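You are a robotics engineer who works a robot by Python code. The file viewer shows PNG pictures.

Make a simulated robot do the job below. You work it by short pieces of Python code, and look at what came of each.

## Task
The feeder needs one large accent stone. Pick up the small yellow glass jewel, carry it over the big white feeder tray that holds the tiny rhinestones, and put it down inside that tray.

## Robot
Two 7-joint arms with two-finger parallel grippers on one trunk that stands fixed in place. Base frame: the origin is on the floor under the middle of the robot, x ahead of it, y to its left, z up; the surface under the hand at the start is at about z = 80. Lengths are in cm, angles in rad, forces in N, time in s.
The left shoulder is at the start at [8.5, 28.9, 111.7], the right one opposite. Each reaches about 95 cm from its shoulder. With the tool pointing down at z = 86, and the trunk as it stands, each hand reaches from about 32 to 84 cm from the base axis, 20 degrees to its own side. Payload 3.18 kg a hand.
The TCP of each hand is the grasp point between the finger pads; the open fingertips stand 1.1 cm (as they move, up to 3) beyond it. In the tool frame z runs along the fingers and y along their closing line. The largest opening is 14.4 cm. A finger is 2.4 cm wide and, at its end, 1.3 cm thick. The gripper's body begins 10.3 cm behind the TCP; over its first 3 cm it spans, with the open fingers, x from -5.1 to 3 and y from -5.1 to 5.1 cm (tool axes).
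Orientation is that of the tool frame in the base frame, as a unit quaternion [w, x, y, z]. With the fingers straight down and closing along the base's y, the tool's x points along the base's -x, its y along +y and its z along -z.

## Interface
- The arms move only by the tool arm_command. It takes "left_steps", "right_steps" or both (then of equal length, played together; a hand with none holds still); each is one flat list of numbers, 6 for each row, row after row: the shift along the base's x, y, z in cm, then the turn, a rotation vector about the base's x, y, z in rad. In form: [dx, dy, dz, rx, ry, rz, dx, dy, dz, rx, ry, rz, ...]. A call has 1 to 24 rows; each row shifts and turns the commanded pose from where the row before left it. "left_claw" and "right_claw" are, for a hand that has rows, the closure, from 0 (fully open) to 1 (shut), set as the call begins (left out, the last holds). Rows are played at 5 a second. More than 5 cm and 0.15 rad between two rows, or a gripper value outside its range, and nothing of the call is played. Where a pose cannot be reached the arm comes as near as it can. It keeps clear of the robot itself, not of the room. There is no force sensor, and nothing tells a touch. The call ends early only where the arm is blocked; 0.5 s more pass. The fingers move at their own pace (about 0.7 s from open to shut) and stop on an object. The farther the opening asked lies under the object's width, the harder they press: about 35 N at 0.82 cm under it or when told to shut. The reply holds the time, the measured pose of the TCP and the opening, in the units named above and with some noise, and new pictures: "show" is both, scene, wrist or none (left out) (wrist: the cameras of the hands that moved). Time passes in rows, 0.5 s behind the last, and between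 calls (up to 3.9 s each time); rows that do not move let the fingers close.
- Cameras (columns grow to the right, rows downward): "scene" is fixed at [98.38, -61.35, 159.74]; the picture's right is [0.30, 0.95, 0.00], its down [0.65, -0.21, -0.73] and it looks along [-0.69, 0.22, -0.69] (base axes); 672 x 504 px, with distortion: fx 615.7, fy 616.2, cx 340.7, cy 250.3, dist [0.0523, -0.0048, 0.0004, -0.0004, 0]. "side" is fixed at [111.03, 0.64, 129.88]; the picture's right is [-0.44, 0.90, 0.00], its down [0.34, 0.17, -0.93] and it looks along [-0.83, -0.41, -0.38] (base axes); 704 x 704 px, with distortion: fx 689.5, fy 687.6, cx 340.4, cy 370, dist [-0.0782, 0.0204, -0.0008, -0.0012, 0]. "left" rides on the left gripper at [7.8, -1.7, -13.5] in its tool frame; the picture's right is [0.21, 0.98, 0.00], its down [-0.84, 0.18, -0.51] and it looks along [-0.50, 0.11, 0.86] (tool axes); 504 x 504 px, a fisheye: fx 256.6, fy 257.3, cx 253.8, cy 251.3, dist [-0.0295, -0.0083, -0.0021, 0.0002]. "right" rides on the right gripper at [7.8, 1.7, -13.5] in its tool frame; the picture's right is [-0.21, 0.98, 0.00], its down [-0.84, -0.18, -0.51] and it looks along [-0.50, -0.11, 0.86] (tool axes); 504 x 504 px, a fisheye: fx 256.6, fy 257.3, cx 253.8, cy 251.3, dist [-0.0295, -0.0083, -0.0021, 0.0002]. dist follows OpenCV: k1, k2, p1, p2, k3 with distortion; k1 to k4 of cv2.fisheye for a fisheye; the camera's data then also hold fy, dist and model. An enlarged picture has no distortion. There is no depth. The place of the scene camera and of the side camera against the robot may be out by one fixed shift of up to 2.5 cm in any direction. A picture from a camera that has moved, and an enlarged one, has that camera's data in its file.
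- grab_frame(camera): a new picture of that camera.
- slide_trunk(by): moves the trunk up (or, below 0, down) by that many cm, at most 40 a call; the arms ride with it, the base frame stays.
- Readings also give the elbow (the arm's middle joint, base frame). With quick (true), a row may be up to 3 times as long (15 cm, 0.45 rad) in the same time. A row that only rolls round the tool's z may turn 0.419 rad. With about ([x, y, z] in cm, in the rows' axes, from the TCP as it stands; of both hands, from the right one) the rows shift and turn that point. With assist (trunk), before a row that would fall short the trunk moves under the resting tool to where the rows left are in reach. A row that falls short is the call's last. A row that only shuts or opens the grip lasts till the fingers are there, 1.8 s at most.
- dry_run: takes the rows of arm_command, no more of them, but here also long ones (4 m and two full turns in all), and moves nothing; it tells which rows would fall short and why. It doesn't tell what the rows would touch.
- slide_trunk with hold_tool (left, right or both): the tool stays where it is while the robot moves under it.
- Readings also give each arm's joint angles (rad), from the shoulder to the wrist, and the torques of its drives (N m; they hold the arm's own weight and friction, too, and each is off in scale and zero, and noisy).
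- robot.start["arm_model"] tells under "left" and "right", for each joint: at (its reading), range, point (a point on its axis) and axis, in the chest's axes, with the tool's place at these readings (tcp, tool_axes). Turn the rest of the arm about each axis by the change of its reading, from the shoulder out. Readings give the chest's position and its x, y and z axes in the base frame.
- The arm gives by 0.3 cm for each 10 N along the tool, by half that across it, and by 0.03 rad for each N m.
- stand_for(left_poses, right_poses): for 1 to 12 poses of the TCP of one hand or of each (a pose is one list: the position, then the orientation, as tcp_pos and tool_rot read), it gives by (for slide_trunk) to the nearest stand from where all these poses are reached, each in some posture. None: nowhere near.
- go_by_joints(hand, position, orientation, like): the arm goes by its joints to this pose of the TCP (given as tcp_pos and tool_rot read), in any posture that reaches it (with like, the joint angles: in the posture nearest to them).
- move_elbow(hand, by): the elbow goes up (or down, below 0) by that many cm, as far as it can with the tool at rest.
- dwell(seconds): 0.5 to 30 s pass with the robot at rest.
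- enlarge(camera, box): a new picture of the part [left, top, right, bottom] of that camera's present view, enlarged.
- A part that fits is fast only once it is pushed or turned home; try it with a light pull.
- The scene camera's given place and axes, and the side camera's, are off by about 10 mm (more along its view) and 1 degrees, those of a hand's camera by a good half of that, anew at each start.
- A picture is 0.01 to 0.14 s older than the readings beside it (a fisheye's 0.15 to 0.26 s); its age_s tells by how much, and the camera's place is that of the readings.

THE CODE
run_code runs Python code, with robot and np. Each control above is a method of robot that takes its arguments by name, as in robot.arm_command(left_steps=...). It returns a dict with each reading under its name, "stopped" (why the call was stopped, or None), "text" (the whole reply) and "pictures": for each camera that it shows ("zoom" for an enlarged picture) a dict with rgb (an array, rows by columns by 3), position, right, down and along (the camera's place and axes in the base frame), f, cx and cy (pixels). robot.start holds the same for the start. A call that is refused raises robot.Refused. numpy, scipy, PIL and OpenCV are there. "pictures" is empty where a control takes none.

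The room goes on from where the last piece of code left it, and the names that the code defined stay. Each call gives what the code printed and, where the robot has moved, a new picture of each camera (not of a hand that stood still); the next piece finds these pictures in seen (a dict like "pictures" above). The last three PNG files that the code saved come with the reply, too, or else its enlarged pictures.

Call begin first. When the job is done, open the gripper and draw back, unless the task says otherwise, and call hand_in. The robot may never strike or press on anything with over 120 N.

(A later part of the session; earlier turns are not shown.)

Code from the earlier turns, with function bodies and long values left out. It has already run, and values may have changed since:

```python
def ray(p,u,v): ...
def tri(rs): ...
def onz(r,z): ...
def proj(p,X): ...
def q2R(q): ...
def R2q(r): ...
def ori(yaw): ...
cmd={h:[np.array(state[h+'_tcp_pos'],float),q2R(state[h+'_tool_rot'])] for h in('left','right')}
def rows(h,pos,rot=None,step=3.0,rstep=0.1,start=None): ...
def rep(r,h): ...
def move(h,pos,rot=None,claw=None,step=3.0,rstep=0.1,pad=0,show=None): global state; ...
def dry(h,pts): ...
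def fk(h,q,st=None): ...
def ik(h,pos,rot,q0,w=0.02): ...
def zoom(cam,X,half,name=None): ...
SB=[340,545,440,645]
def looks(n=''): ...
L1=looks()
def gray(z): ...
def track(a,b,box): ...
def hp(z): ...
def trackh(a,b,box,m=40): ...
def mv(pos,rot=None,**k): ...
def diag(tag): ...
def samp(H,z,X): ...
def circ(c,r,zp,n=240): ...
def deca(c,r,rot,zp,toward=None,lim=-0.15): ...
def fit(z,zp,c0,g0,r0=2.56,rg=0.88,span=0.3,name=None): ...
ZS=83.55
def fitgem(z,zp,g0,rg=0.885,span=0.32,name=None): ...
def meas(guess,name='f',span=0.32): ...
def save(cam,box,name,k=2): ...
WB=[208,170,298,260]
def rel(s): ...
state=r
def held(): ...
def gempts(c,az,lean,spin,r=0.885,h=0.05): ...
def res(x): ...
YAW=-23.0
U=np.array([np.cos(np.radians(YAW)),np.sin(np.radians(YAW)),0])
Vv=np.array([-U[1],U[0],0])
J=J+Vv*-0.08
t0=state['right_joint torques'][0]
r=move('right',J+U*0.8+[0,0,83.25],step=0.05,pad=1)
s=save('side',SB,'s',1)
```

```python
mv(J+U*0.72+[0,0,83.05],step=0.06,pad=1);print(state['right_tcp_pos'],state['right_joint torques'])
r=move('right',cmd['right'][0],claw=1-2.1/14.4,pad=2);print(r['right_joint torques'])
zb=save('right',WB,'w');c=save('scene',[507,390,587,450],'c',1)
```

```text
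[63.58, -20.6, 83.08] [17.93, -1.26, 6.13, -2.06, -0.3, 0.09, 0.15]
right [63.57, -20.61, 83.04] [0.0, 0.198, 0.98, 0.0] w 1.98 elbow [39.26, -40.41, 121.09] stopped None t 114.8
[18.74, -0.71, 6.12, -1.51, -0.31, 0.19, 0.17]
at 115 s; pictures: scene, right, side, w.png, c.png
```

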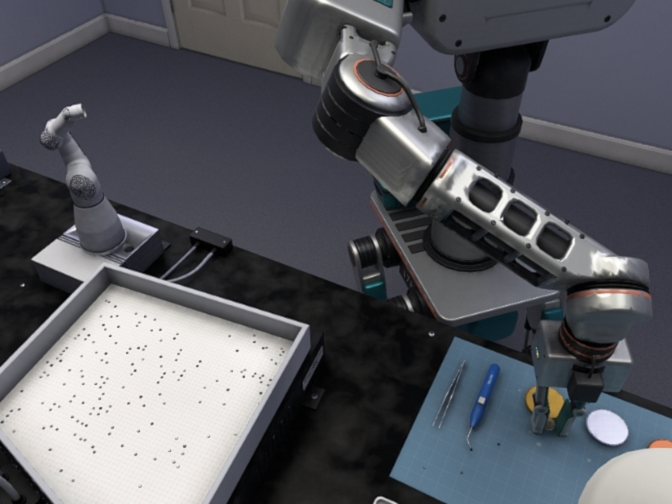

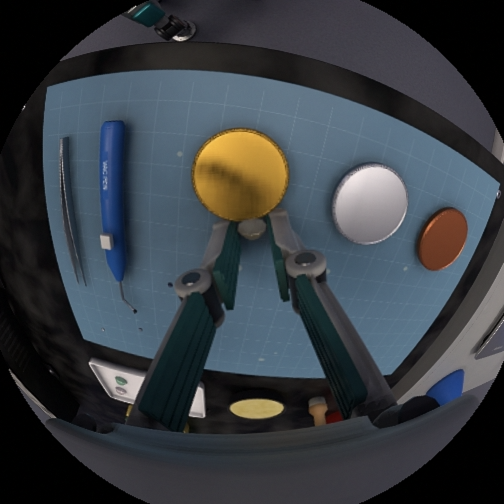

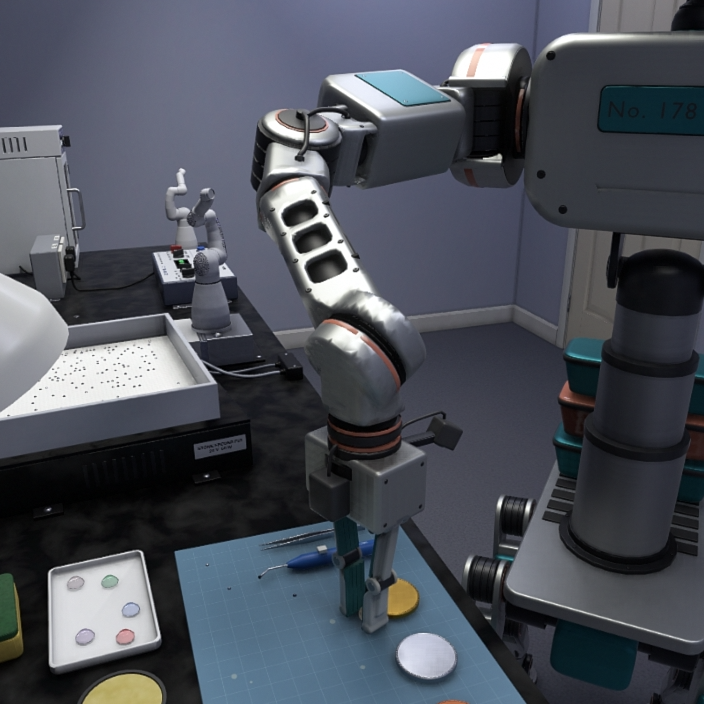

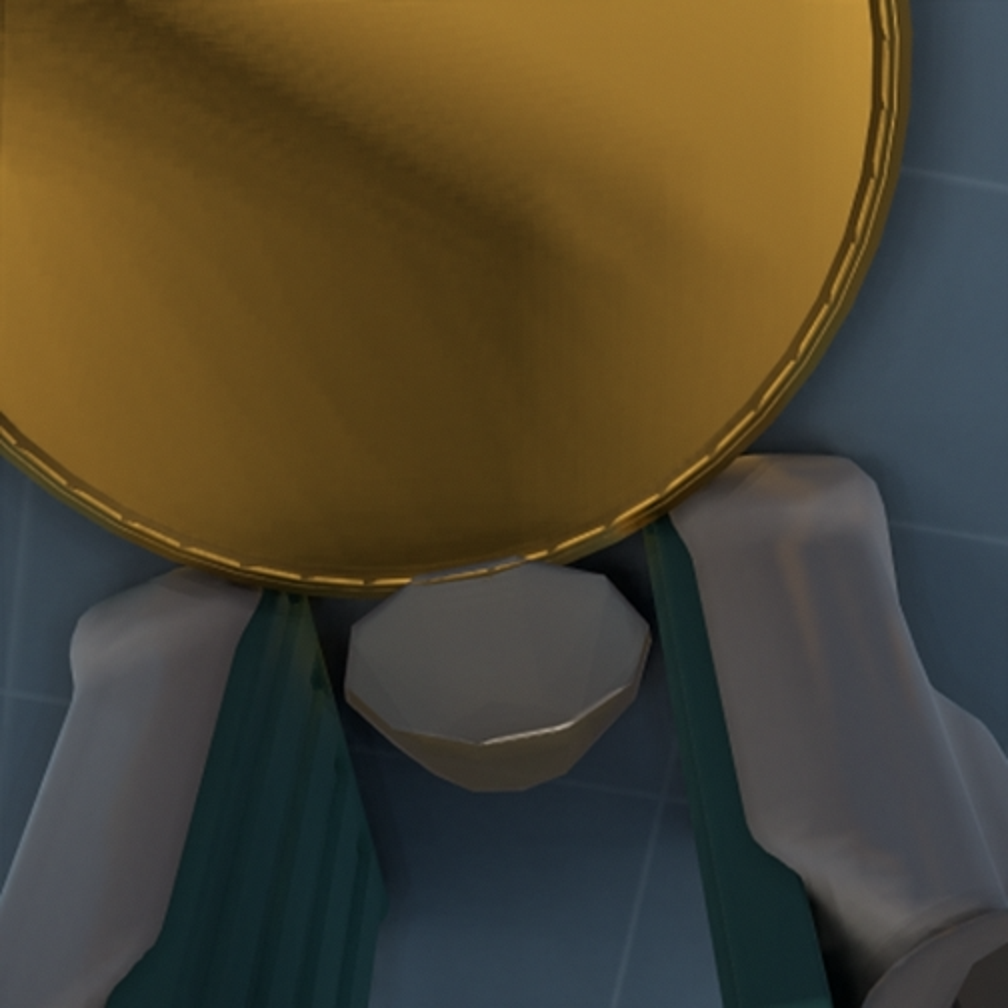

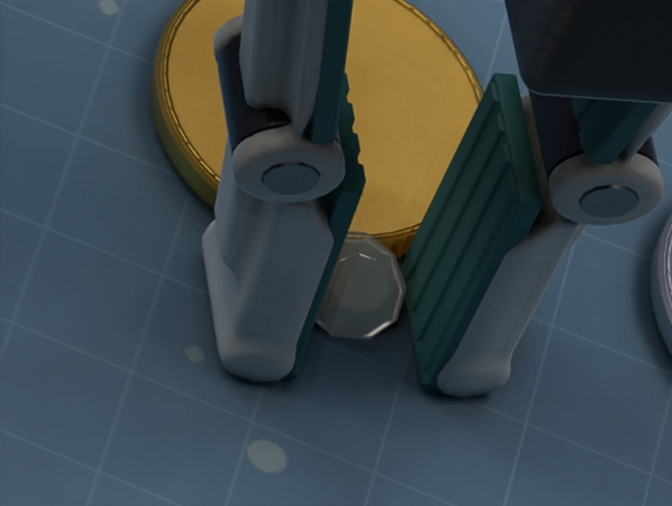

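```python
r=move('right',cmd['right'][0],claw=1-1.3/14.4,pad=3);print(r['right_joint torques'])
zg=save('right',WB,'w');c=save('scene',[507,390,587,450],'c',1)
```

```text
right [63.5, -20.65, 83.07] [0.001, 0.198, 0.98, -0.001] w 1.83 elbow [39.26, -40.41, 121.09] stopped None t 116.0
[18.53, -0.86, 6.33, -1.63, -0.32, 0.2, 0.15]
at 116 s; pictures: scene, side, w.png, c.png
```

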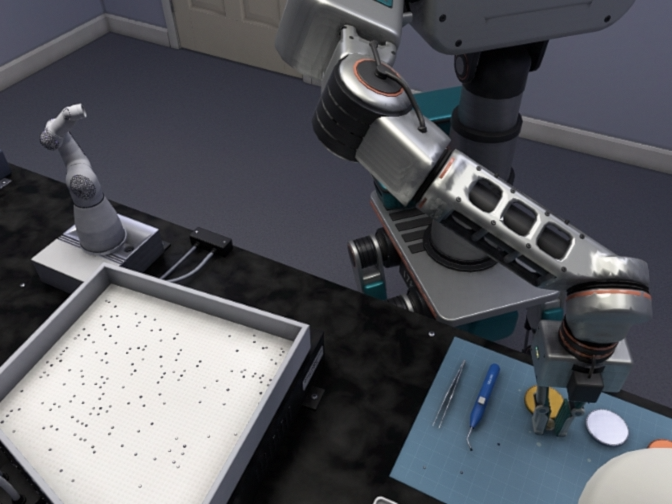

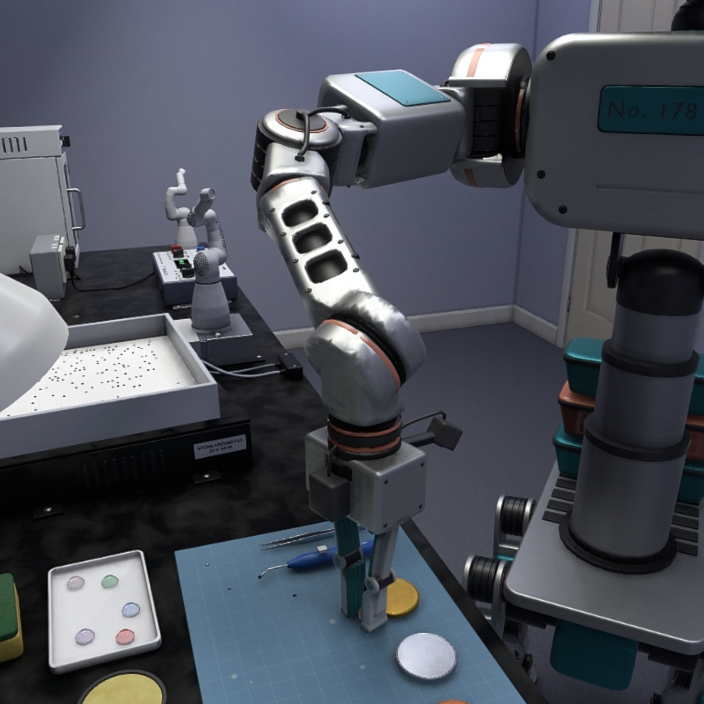

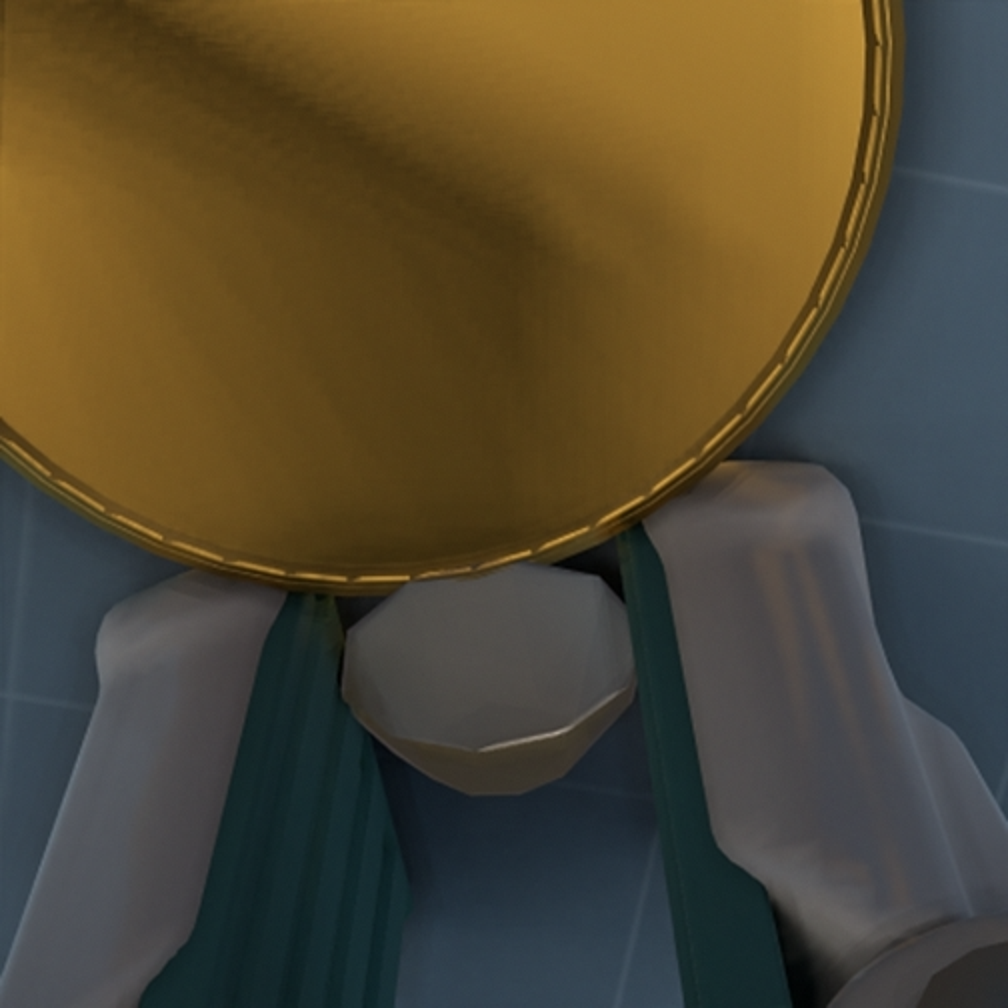

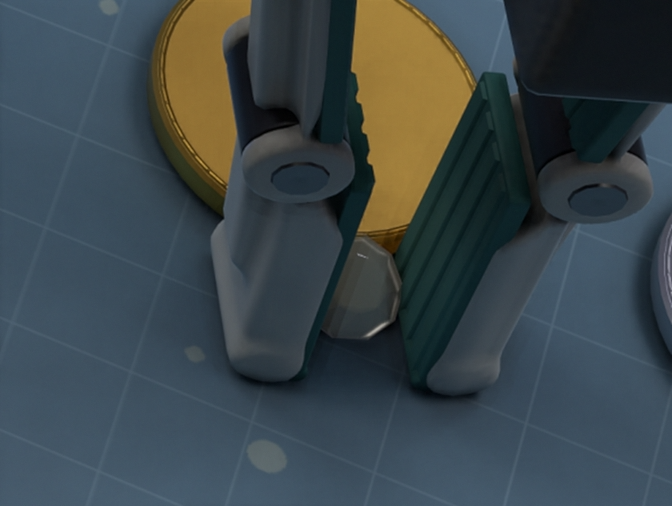

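```python
zh=zg
def held():
    z=robot.enlarge(camera='right',box=WB)['pictures']['zoom'];t=trackh(zh,z,(178,335,312,402),30)
    print('held',t,state['right_grip_width'],state['right_tcp_pos']);return state['right_grip_width']>1.58
D=J-U*2.6
seq=[(J+U*0.85+[0,0,83.5],0.12),(J+U*0.85+[0,0,84.4],0.2),(D+[0,0,84.4],0.4),(D+Vv*0.8+[0,0,84.5],0.8),(D-Vv*0.8+[0,0,84.5],1.6),(D+[0,0,85.5],1.0),(D+U*0.8+[0,0,84.5],1.2),(D+[0,0,86.5],0.6),(D+[0,0,88.5],0.6)]
for p,st in seq:
    r=mv(p,step=st,pad=1)
    if r['stopped'] or not held(): break
z=save('right',WB,'w')
```

```text
held (-0.1, -0.1, 0.98) 1.83 [63.79, -20.56, 83.64]
held (-0.1, -0.1, 0.94) 1.83 [63.72, -20.7, 84.38]
held (-0.2, -0.1, 0.92) 1.83 [60.58, -19.02, 84.48]
held (-0.1, -0.1, 0.93) 1.83 [61.0, -18.47, 84.42]
held (-0.2, -0.1, 0.93) 1.83 [60.38, -19.97, 84.51]
held (-0.2, -0.1, 0.84) 1.83 [60.69, -19.13, 85.65]
held (-0.1, -0.1, 0.91) 1.83 [61.32, -19.63, 84.5]
held (3.2, -0.9, 0.5) 1.83 [60.8, -19.12, 86.45]
held (4.2, -0.9, 0.46) 1.83 [60.69, -19.27, 88.54]
at 127 s; pictures: scene, right, side, w.png
```

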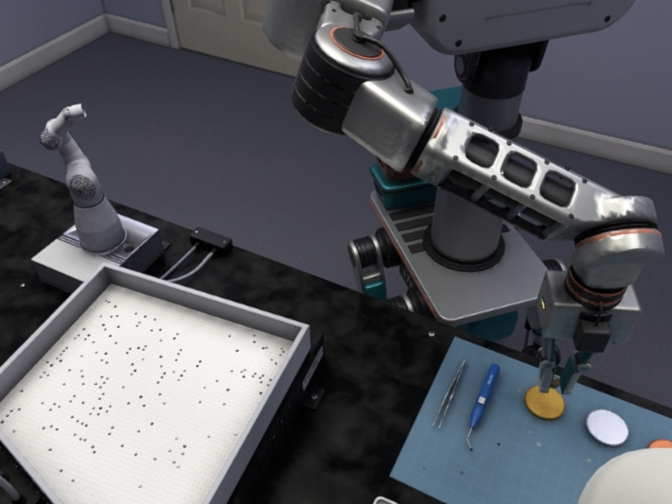

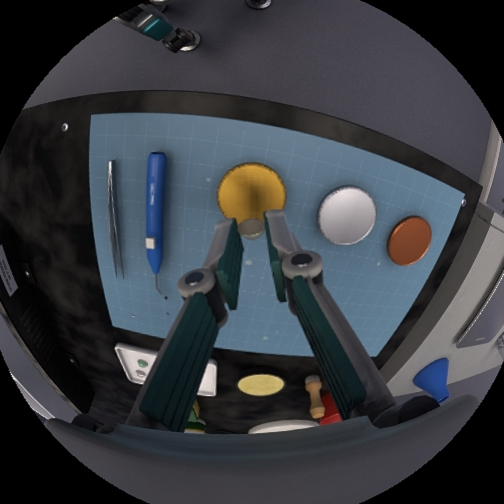

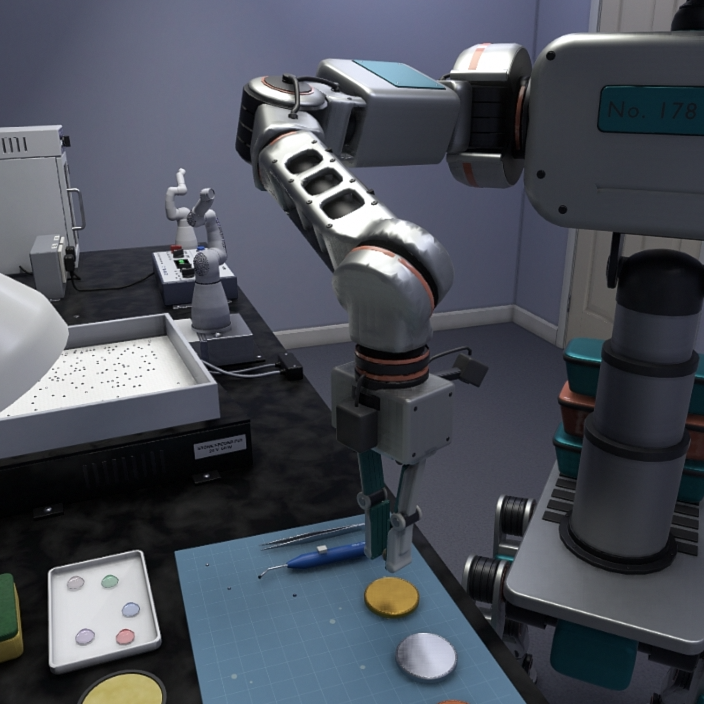

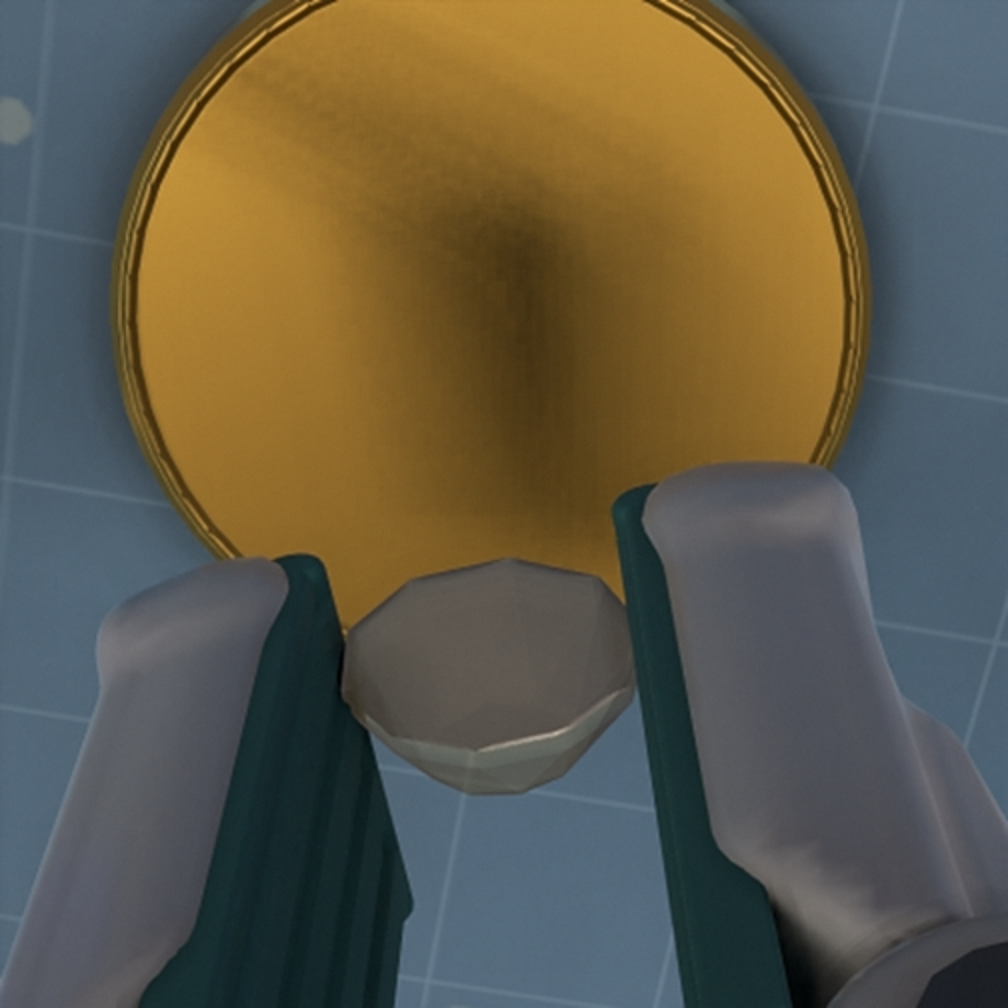

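```python
PL=np.array([52.6,-68.0,0])
dry('right',[([58,-38,88.5],None),([56,-42,99],None),(PL+[0,0,99],None),(PL+[0,0,91.5],None)])
for p,st in (([58,-38,88.5],1.2),([56,-42,99],1.0),(PL+[0,0,99],1.3)):
    r=move('right',p,step=st,pad=1)
    if r['stopped'] or not held(): break
wA=save('right',[170,120,340,290],'w')
```

```text
every row is in reach
right [57.96, -37.87, 88.67] [0.001, 0.198, 0.98, 0.0] w 1.83 elbow [30.95, -54.97, 124.53] stopped None t 130.5
held (3.9, -1.0, 0.53) 1.83 [57.96, -37.87, 88.67]
right [55.97, -41.71, 99.07] [0.0, 0.198, 0.98, 0.0] w 1.83 elbow [26.55, -58.0, 129.13] stopped None t 133.3
held (-0.1, -0.0, 0.96) 1.83 [55.97, -41.71, 99.07]
right [52.48, -68.05, 99.07] [0.001, 0.198, 0.98, 0.0] w 1.83 elbow [19.16, -62.11, 126.12] stopped None t 137.9
held (5.8, 0.2, 0.21) 1.83 [52.48, -68.05, 99.07]
at 138 s; pictures: scene, right, side, w.png
```

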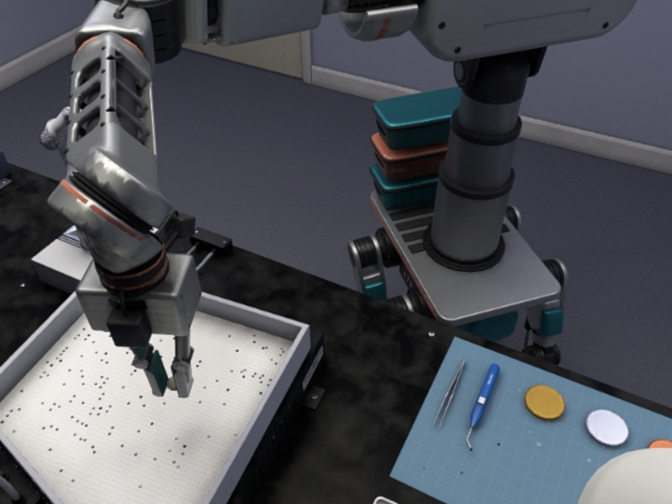

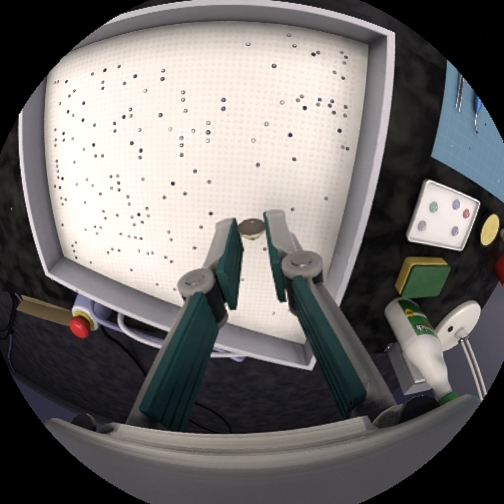

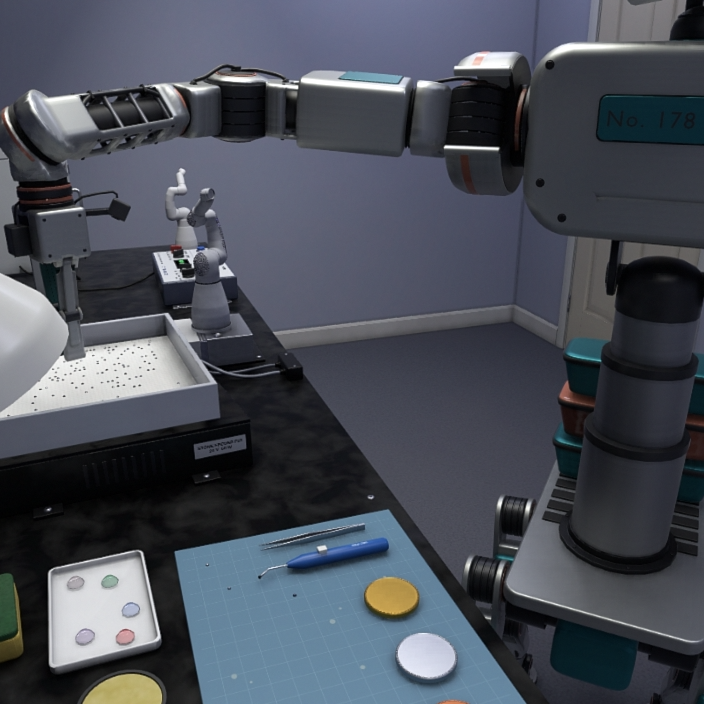

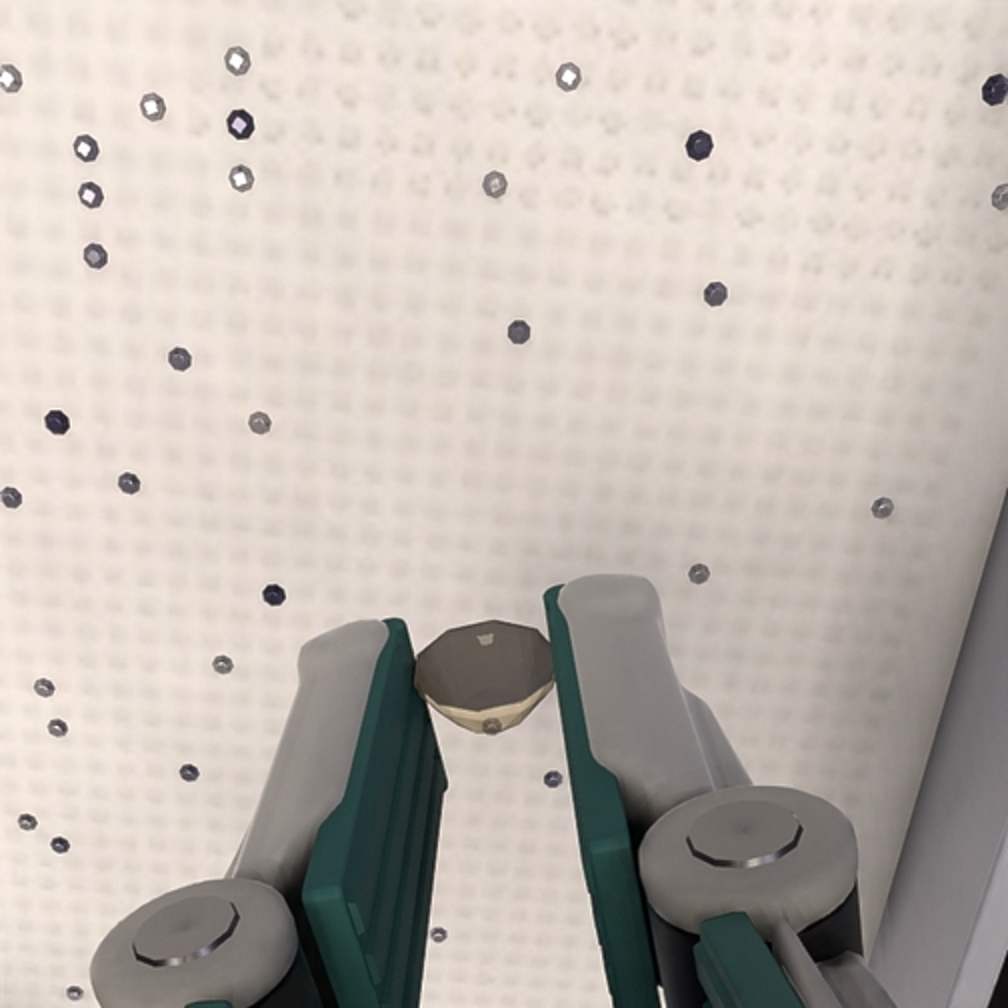

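```python
r=move('right',PL+[0,0,93.6],step=0.7,pad=1)
mv(PL+[0,0,93.0],step=0.2,pad=1);t0=np.array(state['right_joint torques']);print(state['right_tcp_pos'],t0)
q=np.array(state['right_joint angles']);Jz=np.array([(fk('right',q+1e-4*np.eye(7)[i])[0][2]-fk('right',q)[0][2])/1e-4/100 for i in range(7)]);print(Jz)
for z in np.arange(92.8,91.0,-0.15):
    mv(PL+[0,0,z],pad=1);F=-(np.array(state['right_joint torques'])-t0)@Jz/(Jz@Jz)
    print(round(z,2),state['right_tcp_pos'],state['right_grip_width'],'F %.1f'%F)
    if F>2.0: break
wA=save('right',[190,160,320,290],'w');c=save('scene',[135,385,235,460],'c',1)
```

```text
right [52.72, -67.91, 93.6] [0.001, 0.198, 0.98, 0.0] w 1.83 elbow [20.16, -62.01, 125.06] stopped None t 140.1
[52.69, -67.83, 92.97] [12.24 -3.47  6.72 -2.06 -0.48  0.13  0.2 ]
[ 0.477 -0.053  0.317 -0.055  0.     0.     0.   ]
92.8 [52.54, -67.87, 92.92] 1.83 F 0.2
92.65 [52.67, -67.68, 92.73] 1.83 F -0.1
92.5 [52.63, -67.91, 92.45] 1.83 F 0.1
92.35 [52.56, -67.93, 92.32] 1.83 F -0.0
92.2 [52.76, -67.83, 92.23] 1.83 F -0.2
92.05 [52.79, -67.89, 92.25] 1.83 F 0.0
91.9 [52.66, -67.82, 92.08] 1.83 F 2.1
at 145 s; pictures: scene, right, side, w.png, c.png
```

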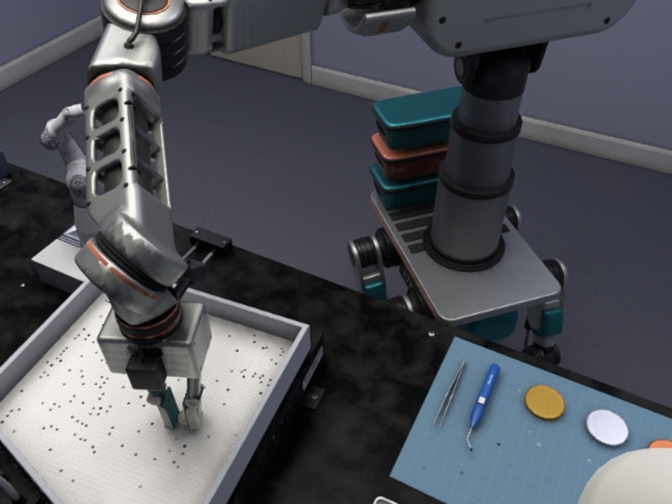

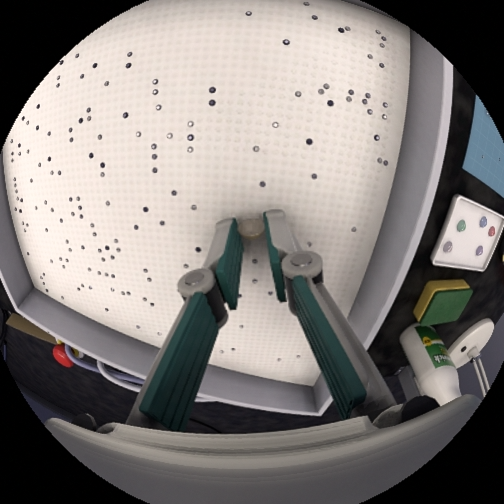

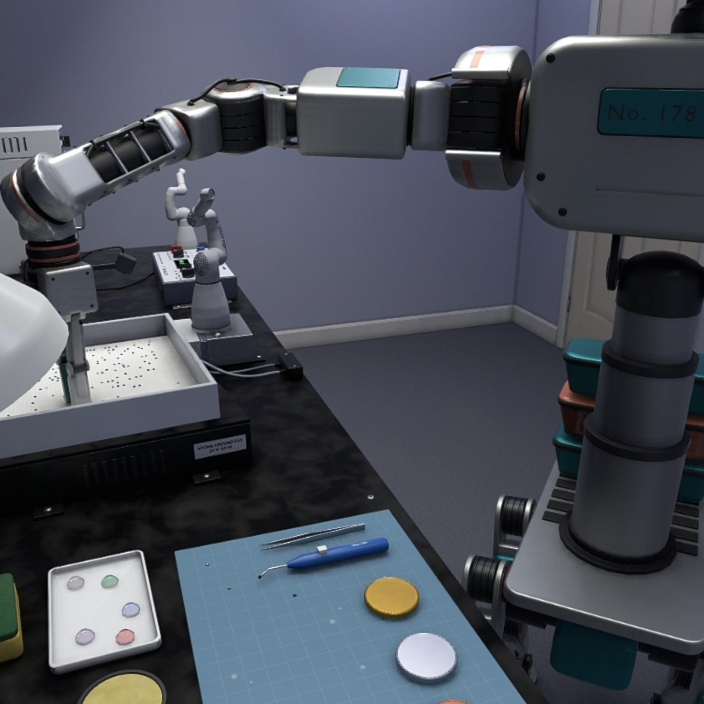

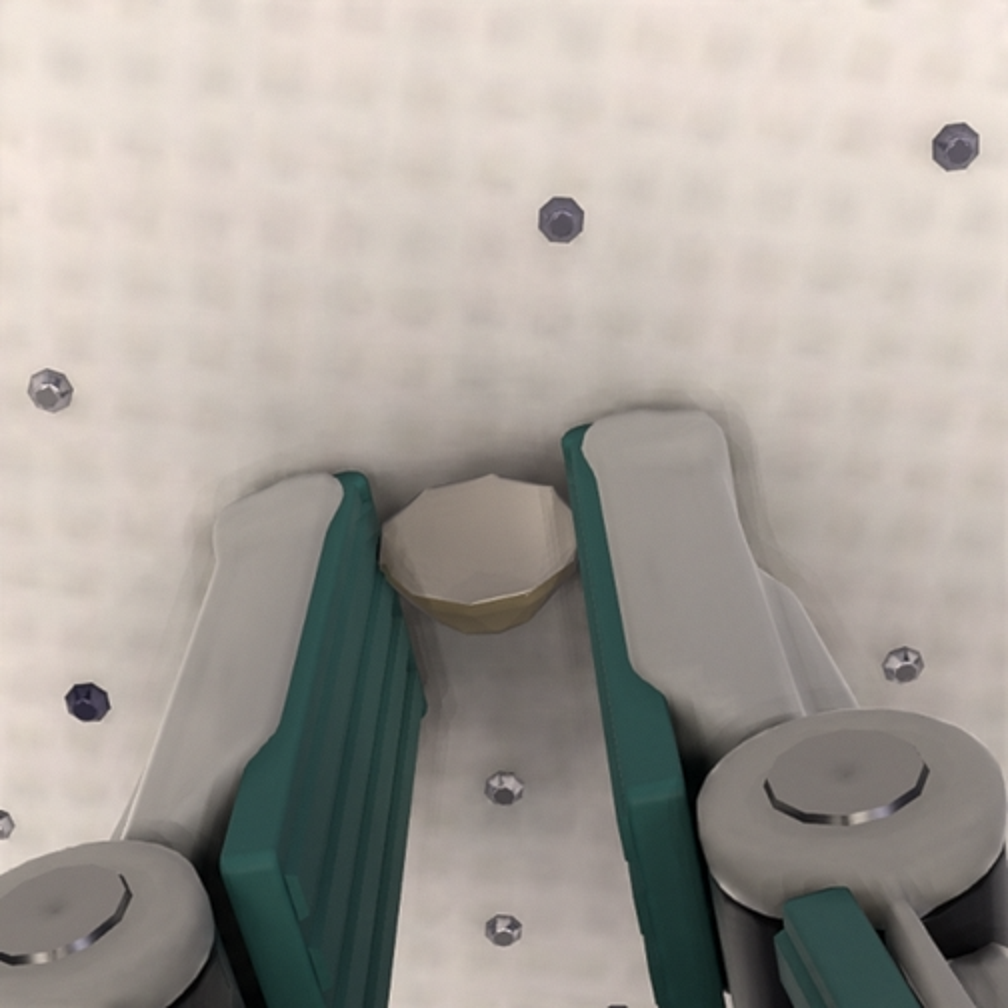

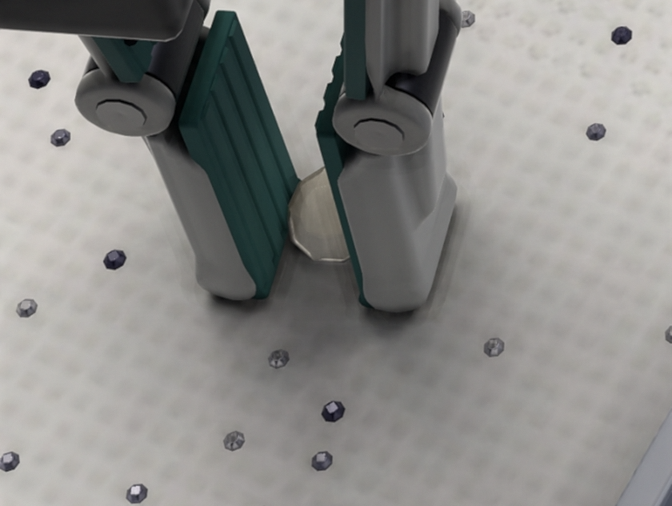

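```python
r=move('right',PL+[0,0,92.0],claw=1-2.6/14.4,pad=5)
save('right',[190,160,320,290],'w0',1)
r=move('right',PL+[0,0,94],step=0.4)
r=move('right',PL+[0,0,102],step=1.6,pad=1)
save('right',[190,130,320,260],'w',1);c=save('scene',[135,385,235,460],'c',1)
```

```text
right [52.68, -67.88, 92.07] [0.002, 0.198, 0.98, 0.0] w 2.56 elbow [20.41, -62.05, 124.76] stopped None t 146.2
right [52.6, -67.99, 93.95] [0.002, 0.198, 0.98, 0.0] w 2.56 elbow [19.96, -62.33, 125.2] stopped None t 147.8
right [52.57, -67.86, 101.98] [0.002, 0.198, 0.98, 0.0] w 2.56 elbow [19.23, -62.33, 127.46] stopped None t 149.4
at 149 s; pictures: scene, right, side, w0.png, w.png, c.png
```

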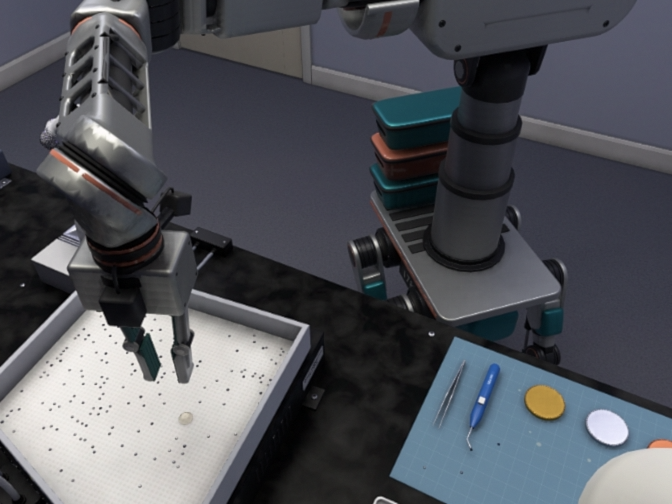

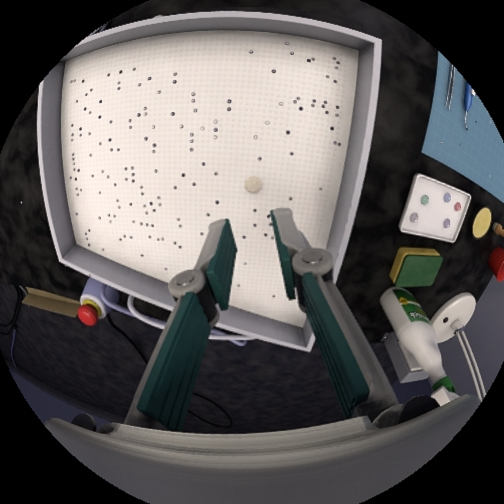

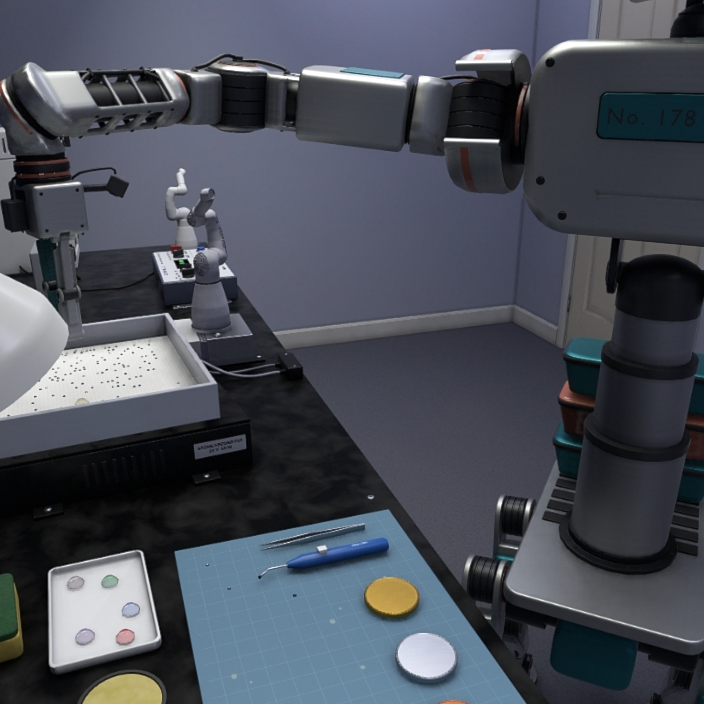

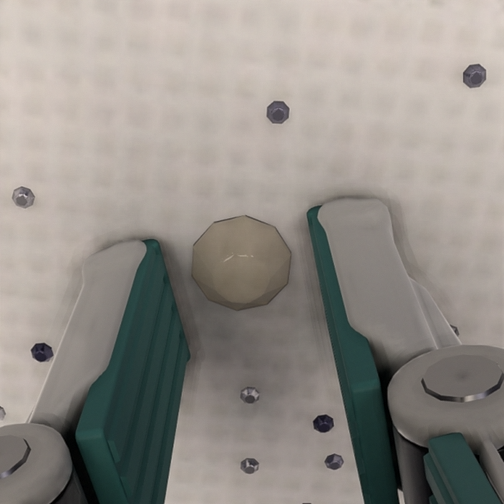

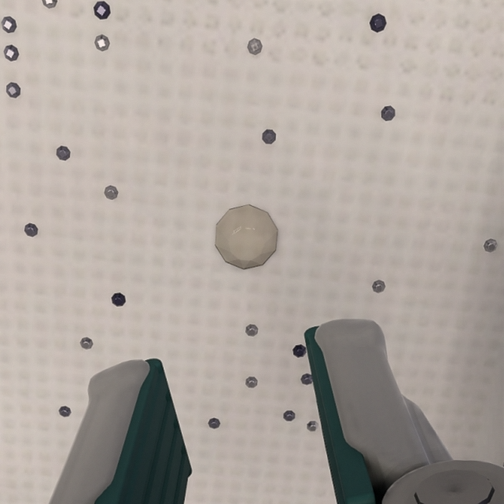

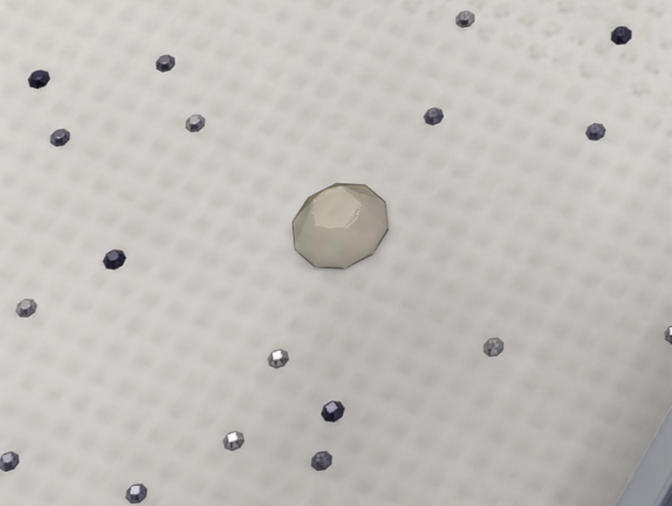

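```python
c0_=c
r=move('right',PL+[0,0,108],step=2,claw=0)
r=move('right',[44,-42,112],step=3,pad=1)
r=robot.dwell(seconds=3);state=r
c=save('scene',[135,385,235,460],'c',1);print('jewel shift px',trackh(c0_,c,(285,175,395,275),20))
s=save('side',SB,'s',1);dx,dy,m=trackh(L1[0],s,(400,470,520,545),70)
print('disc moved',onz(ray(s,460+dx,500+dy),ZS)-onz(ray(s,460,500),ZS),m)
```

```text
right [52.68, -68.07, 108.18] [0.0, 0.198, 0.98, 0.001] w 14.42 elbow [19.73, -62.04, 129.36] stopped None t 150.8
right [44.33, -42.06, 111.95] [0.001, 0.198, 0.98, 0.0] w 14.42 elbow [17.52, -62.22, 132.12] stopped None t 153.6
jewel shift px (0.0, 0.0, 0.99)
disc moved [-0.794  0.069  0.   ] 0.9
at 157 s; pictures: scene, right, side, c.png, s.png
```

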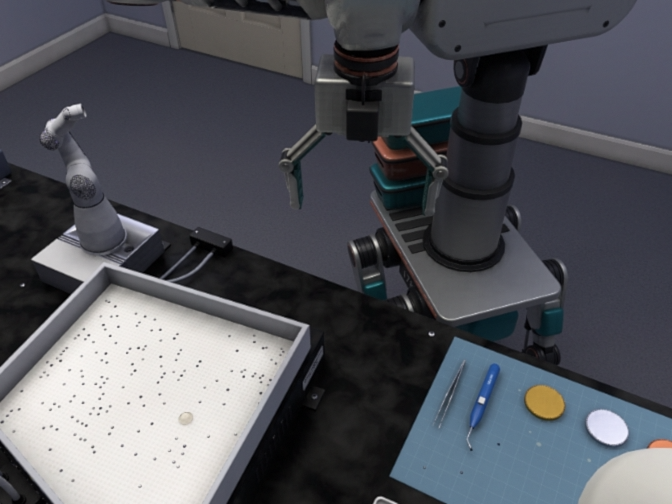

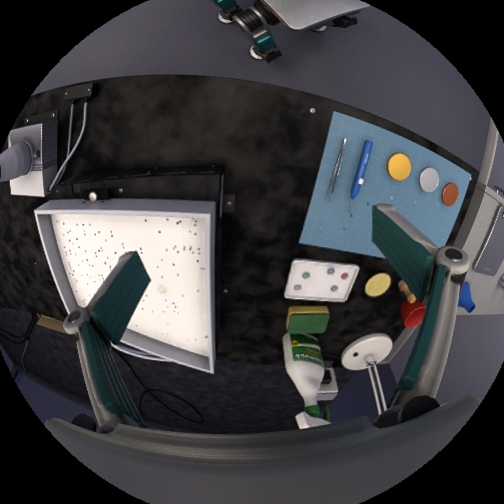

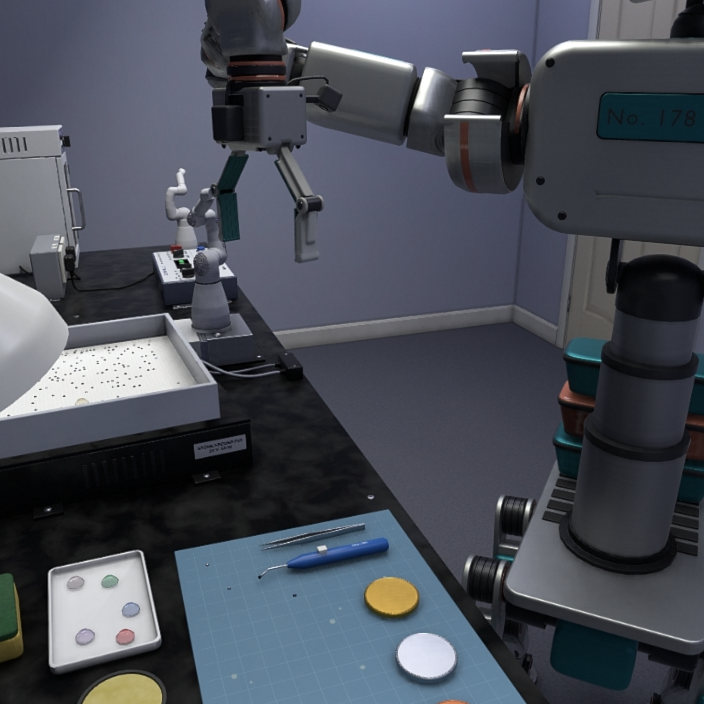

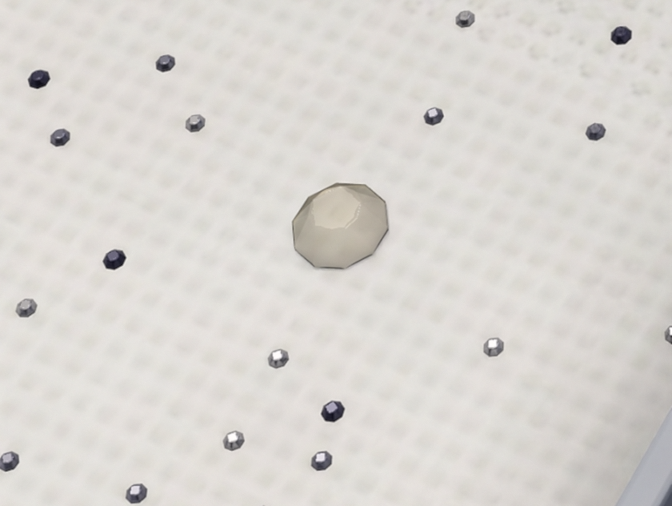

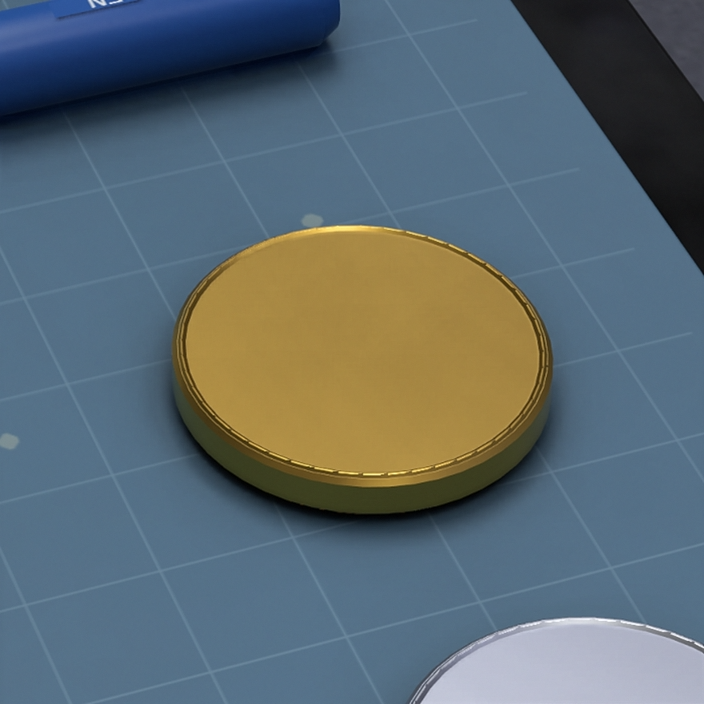

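Request:
hand_in()

```text
Handed in.
```

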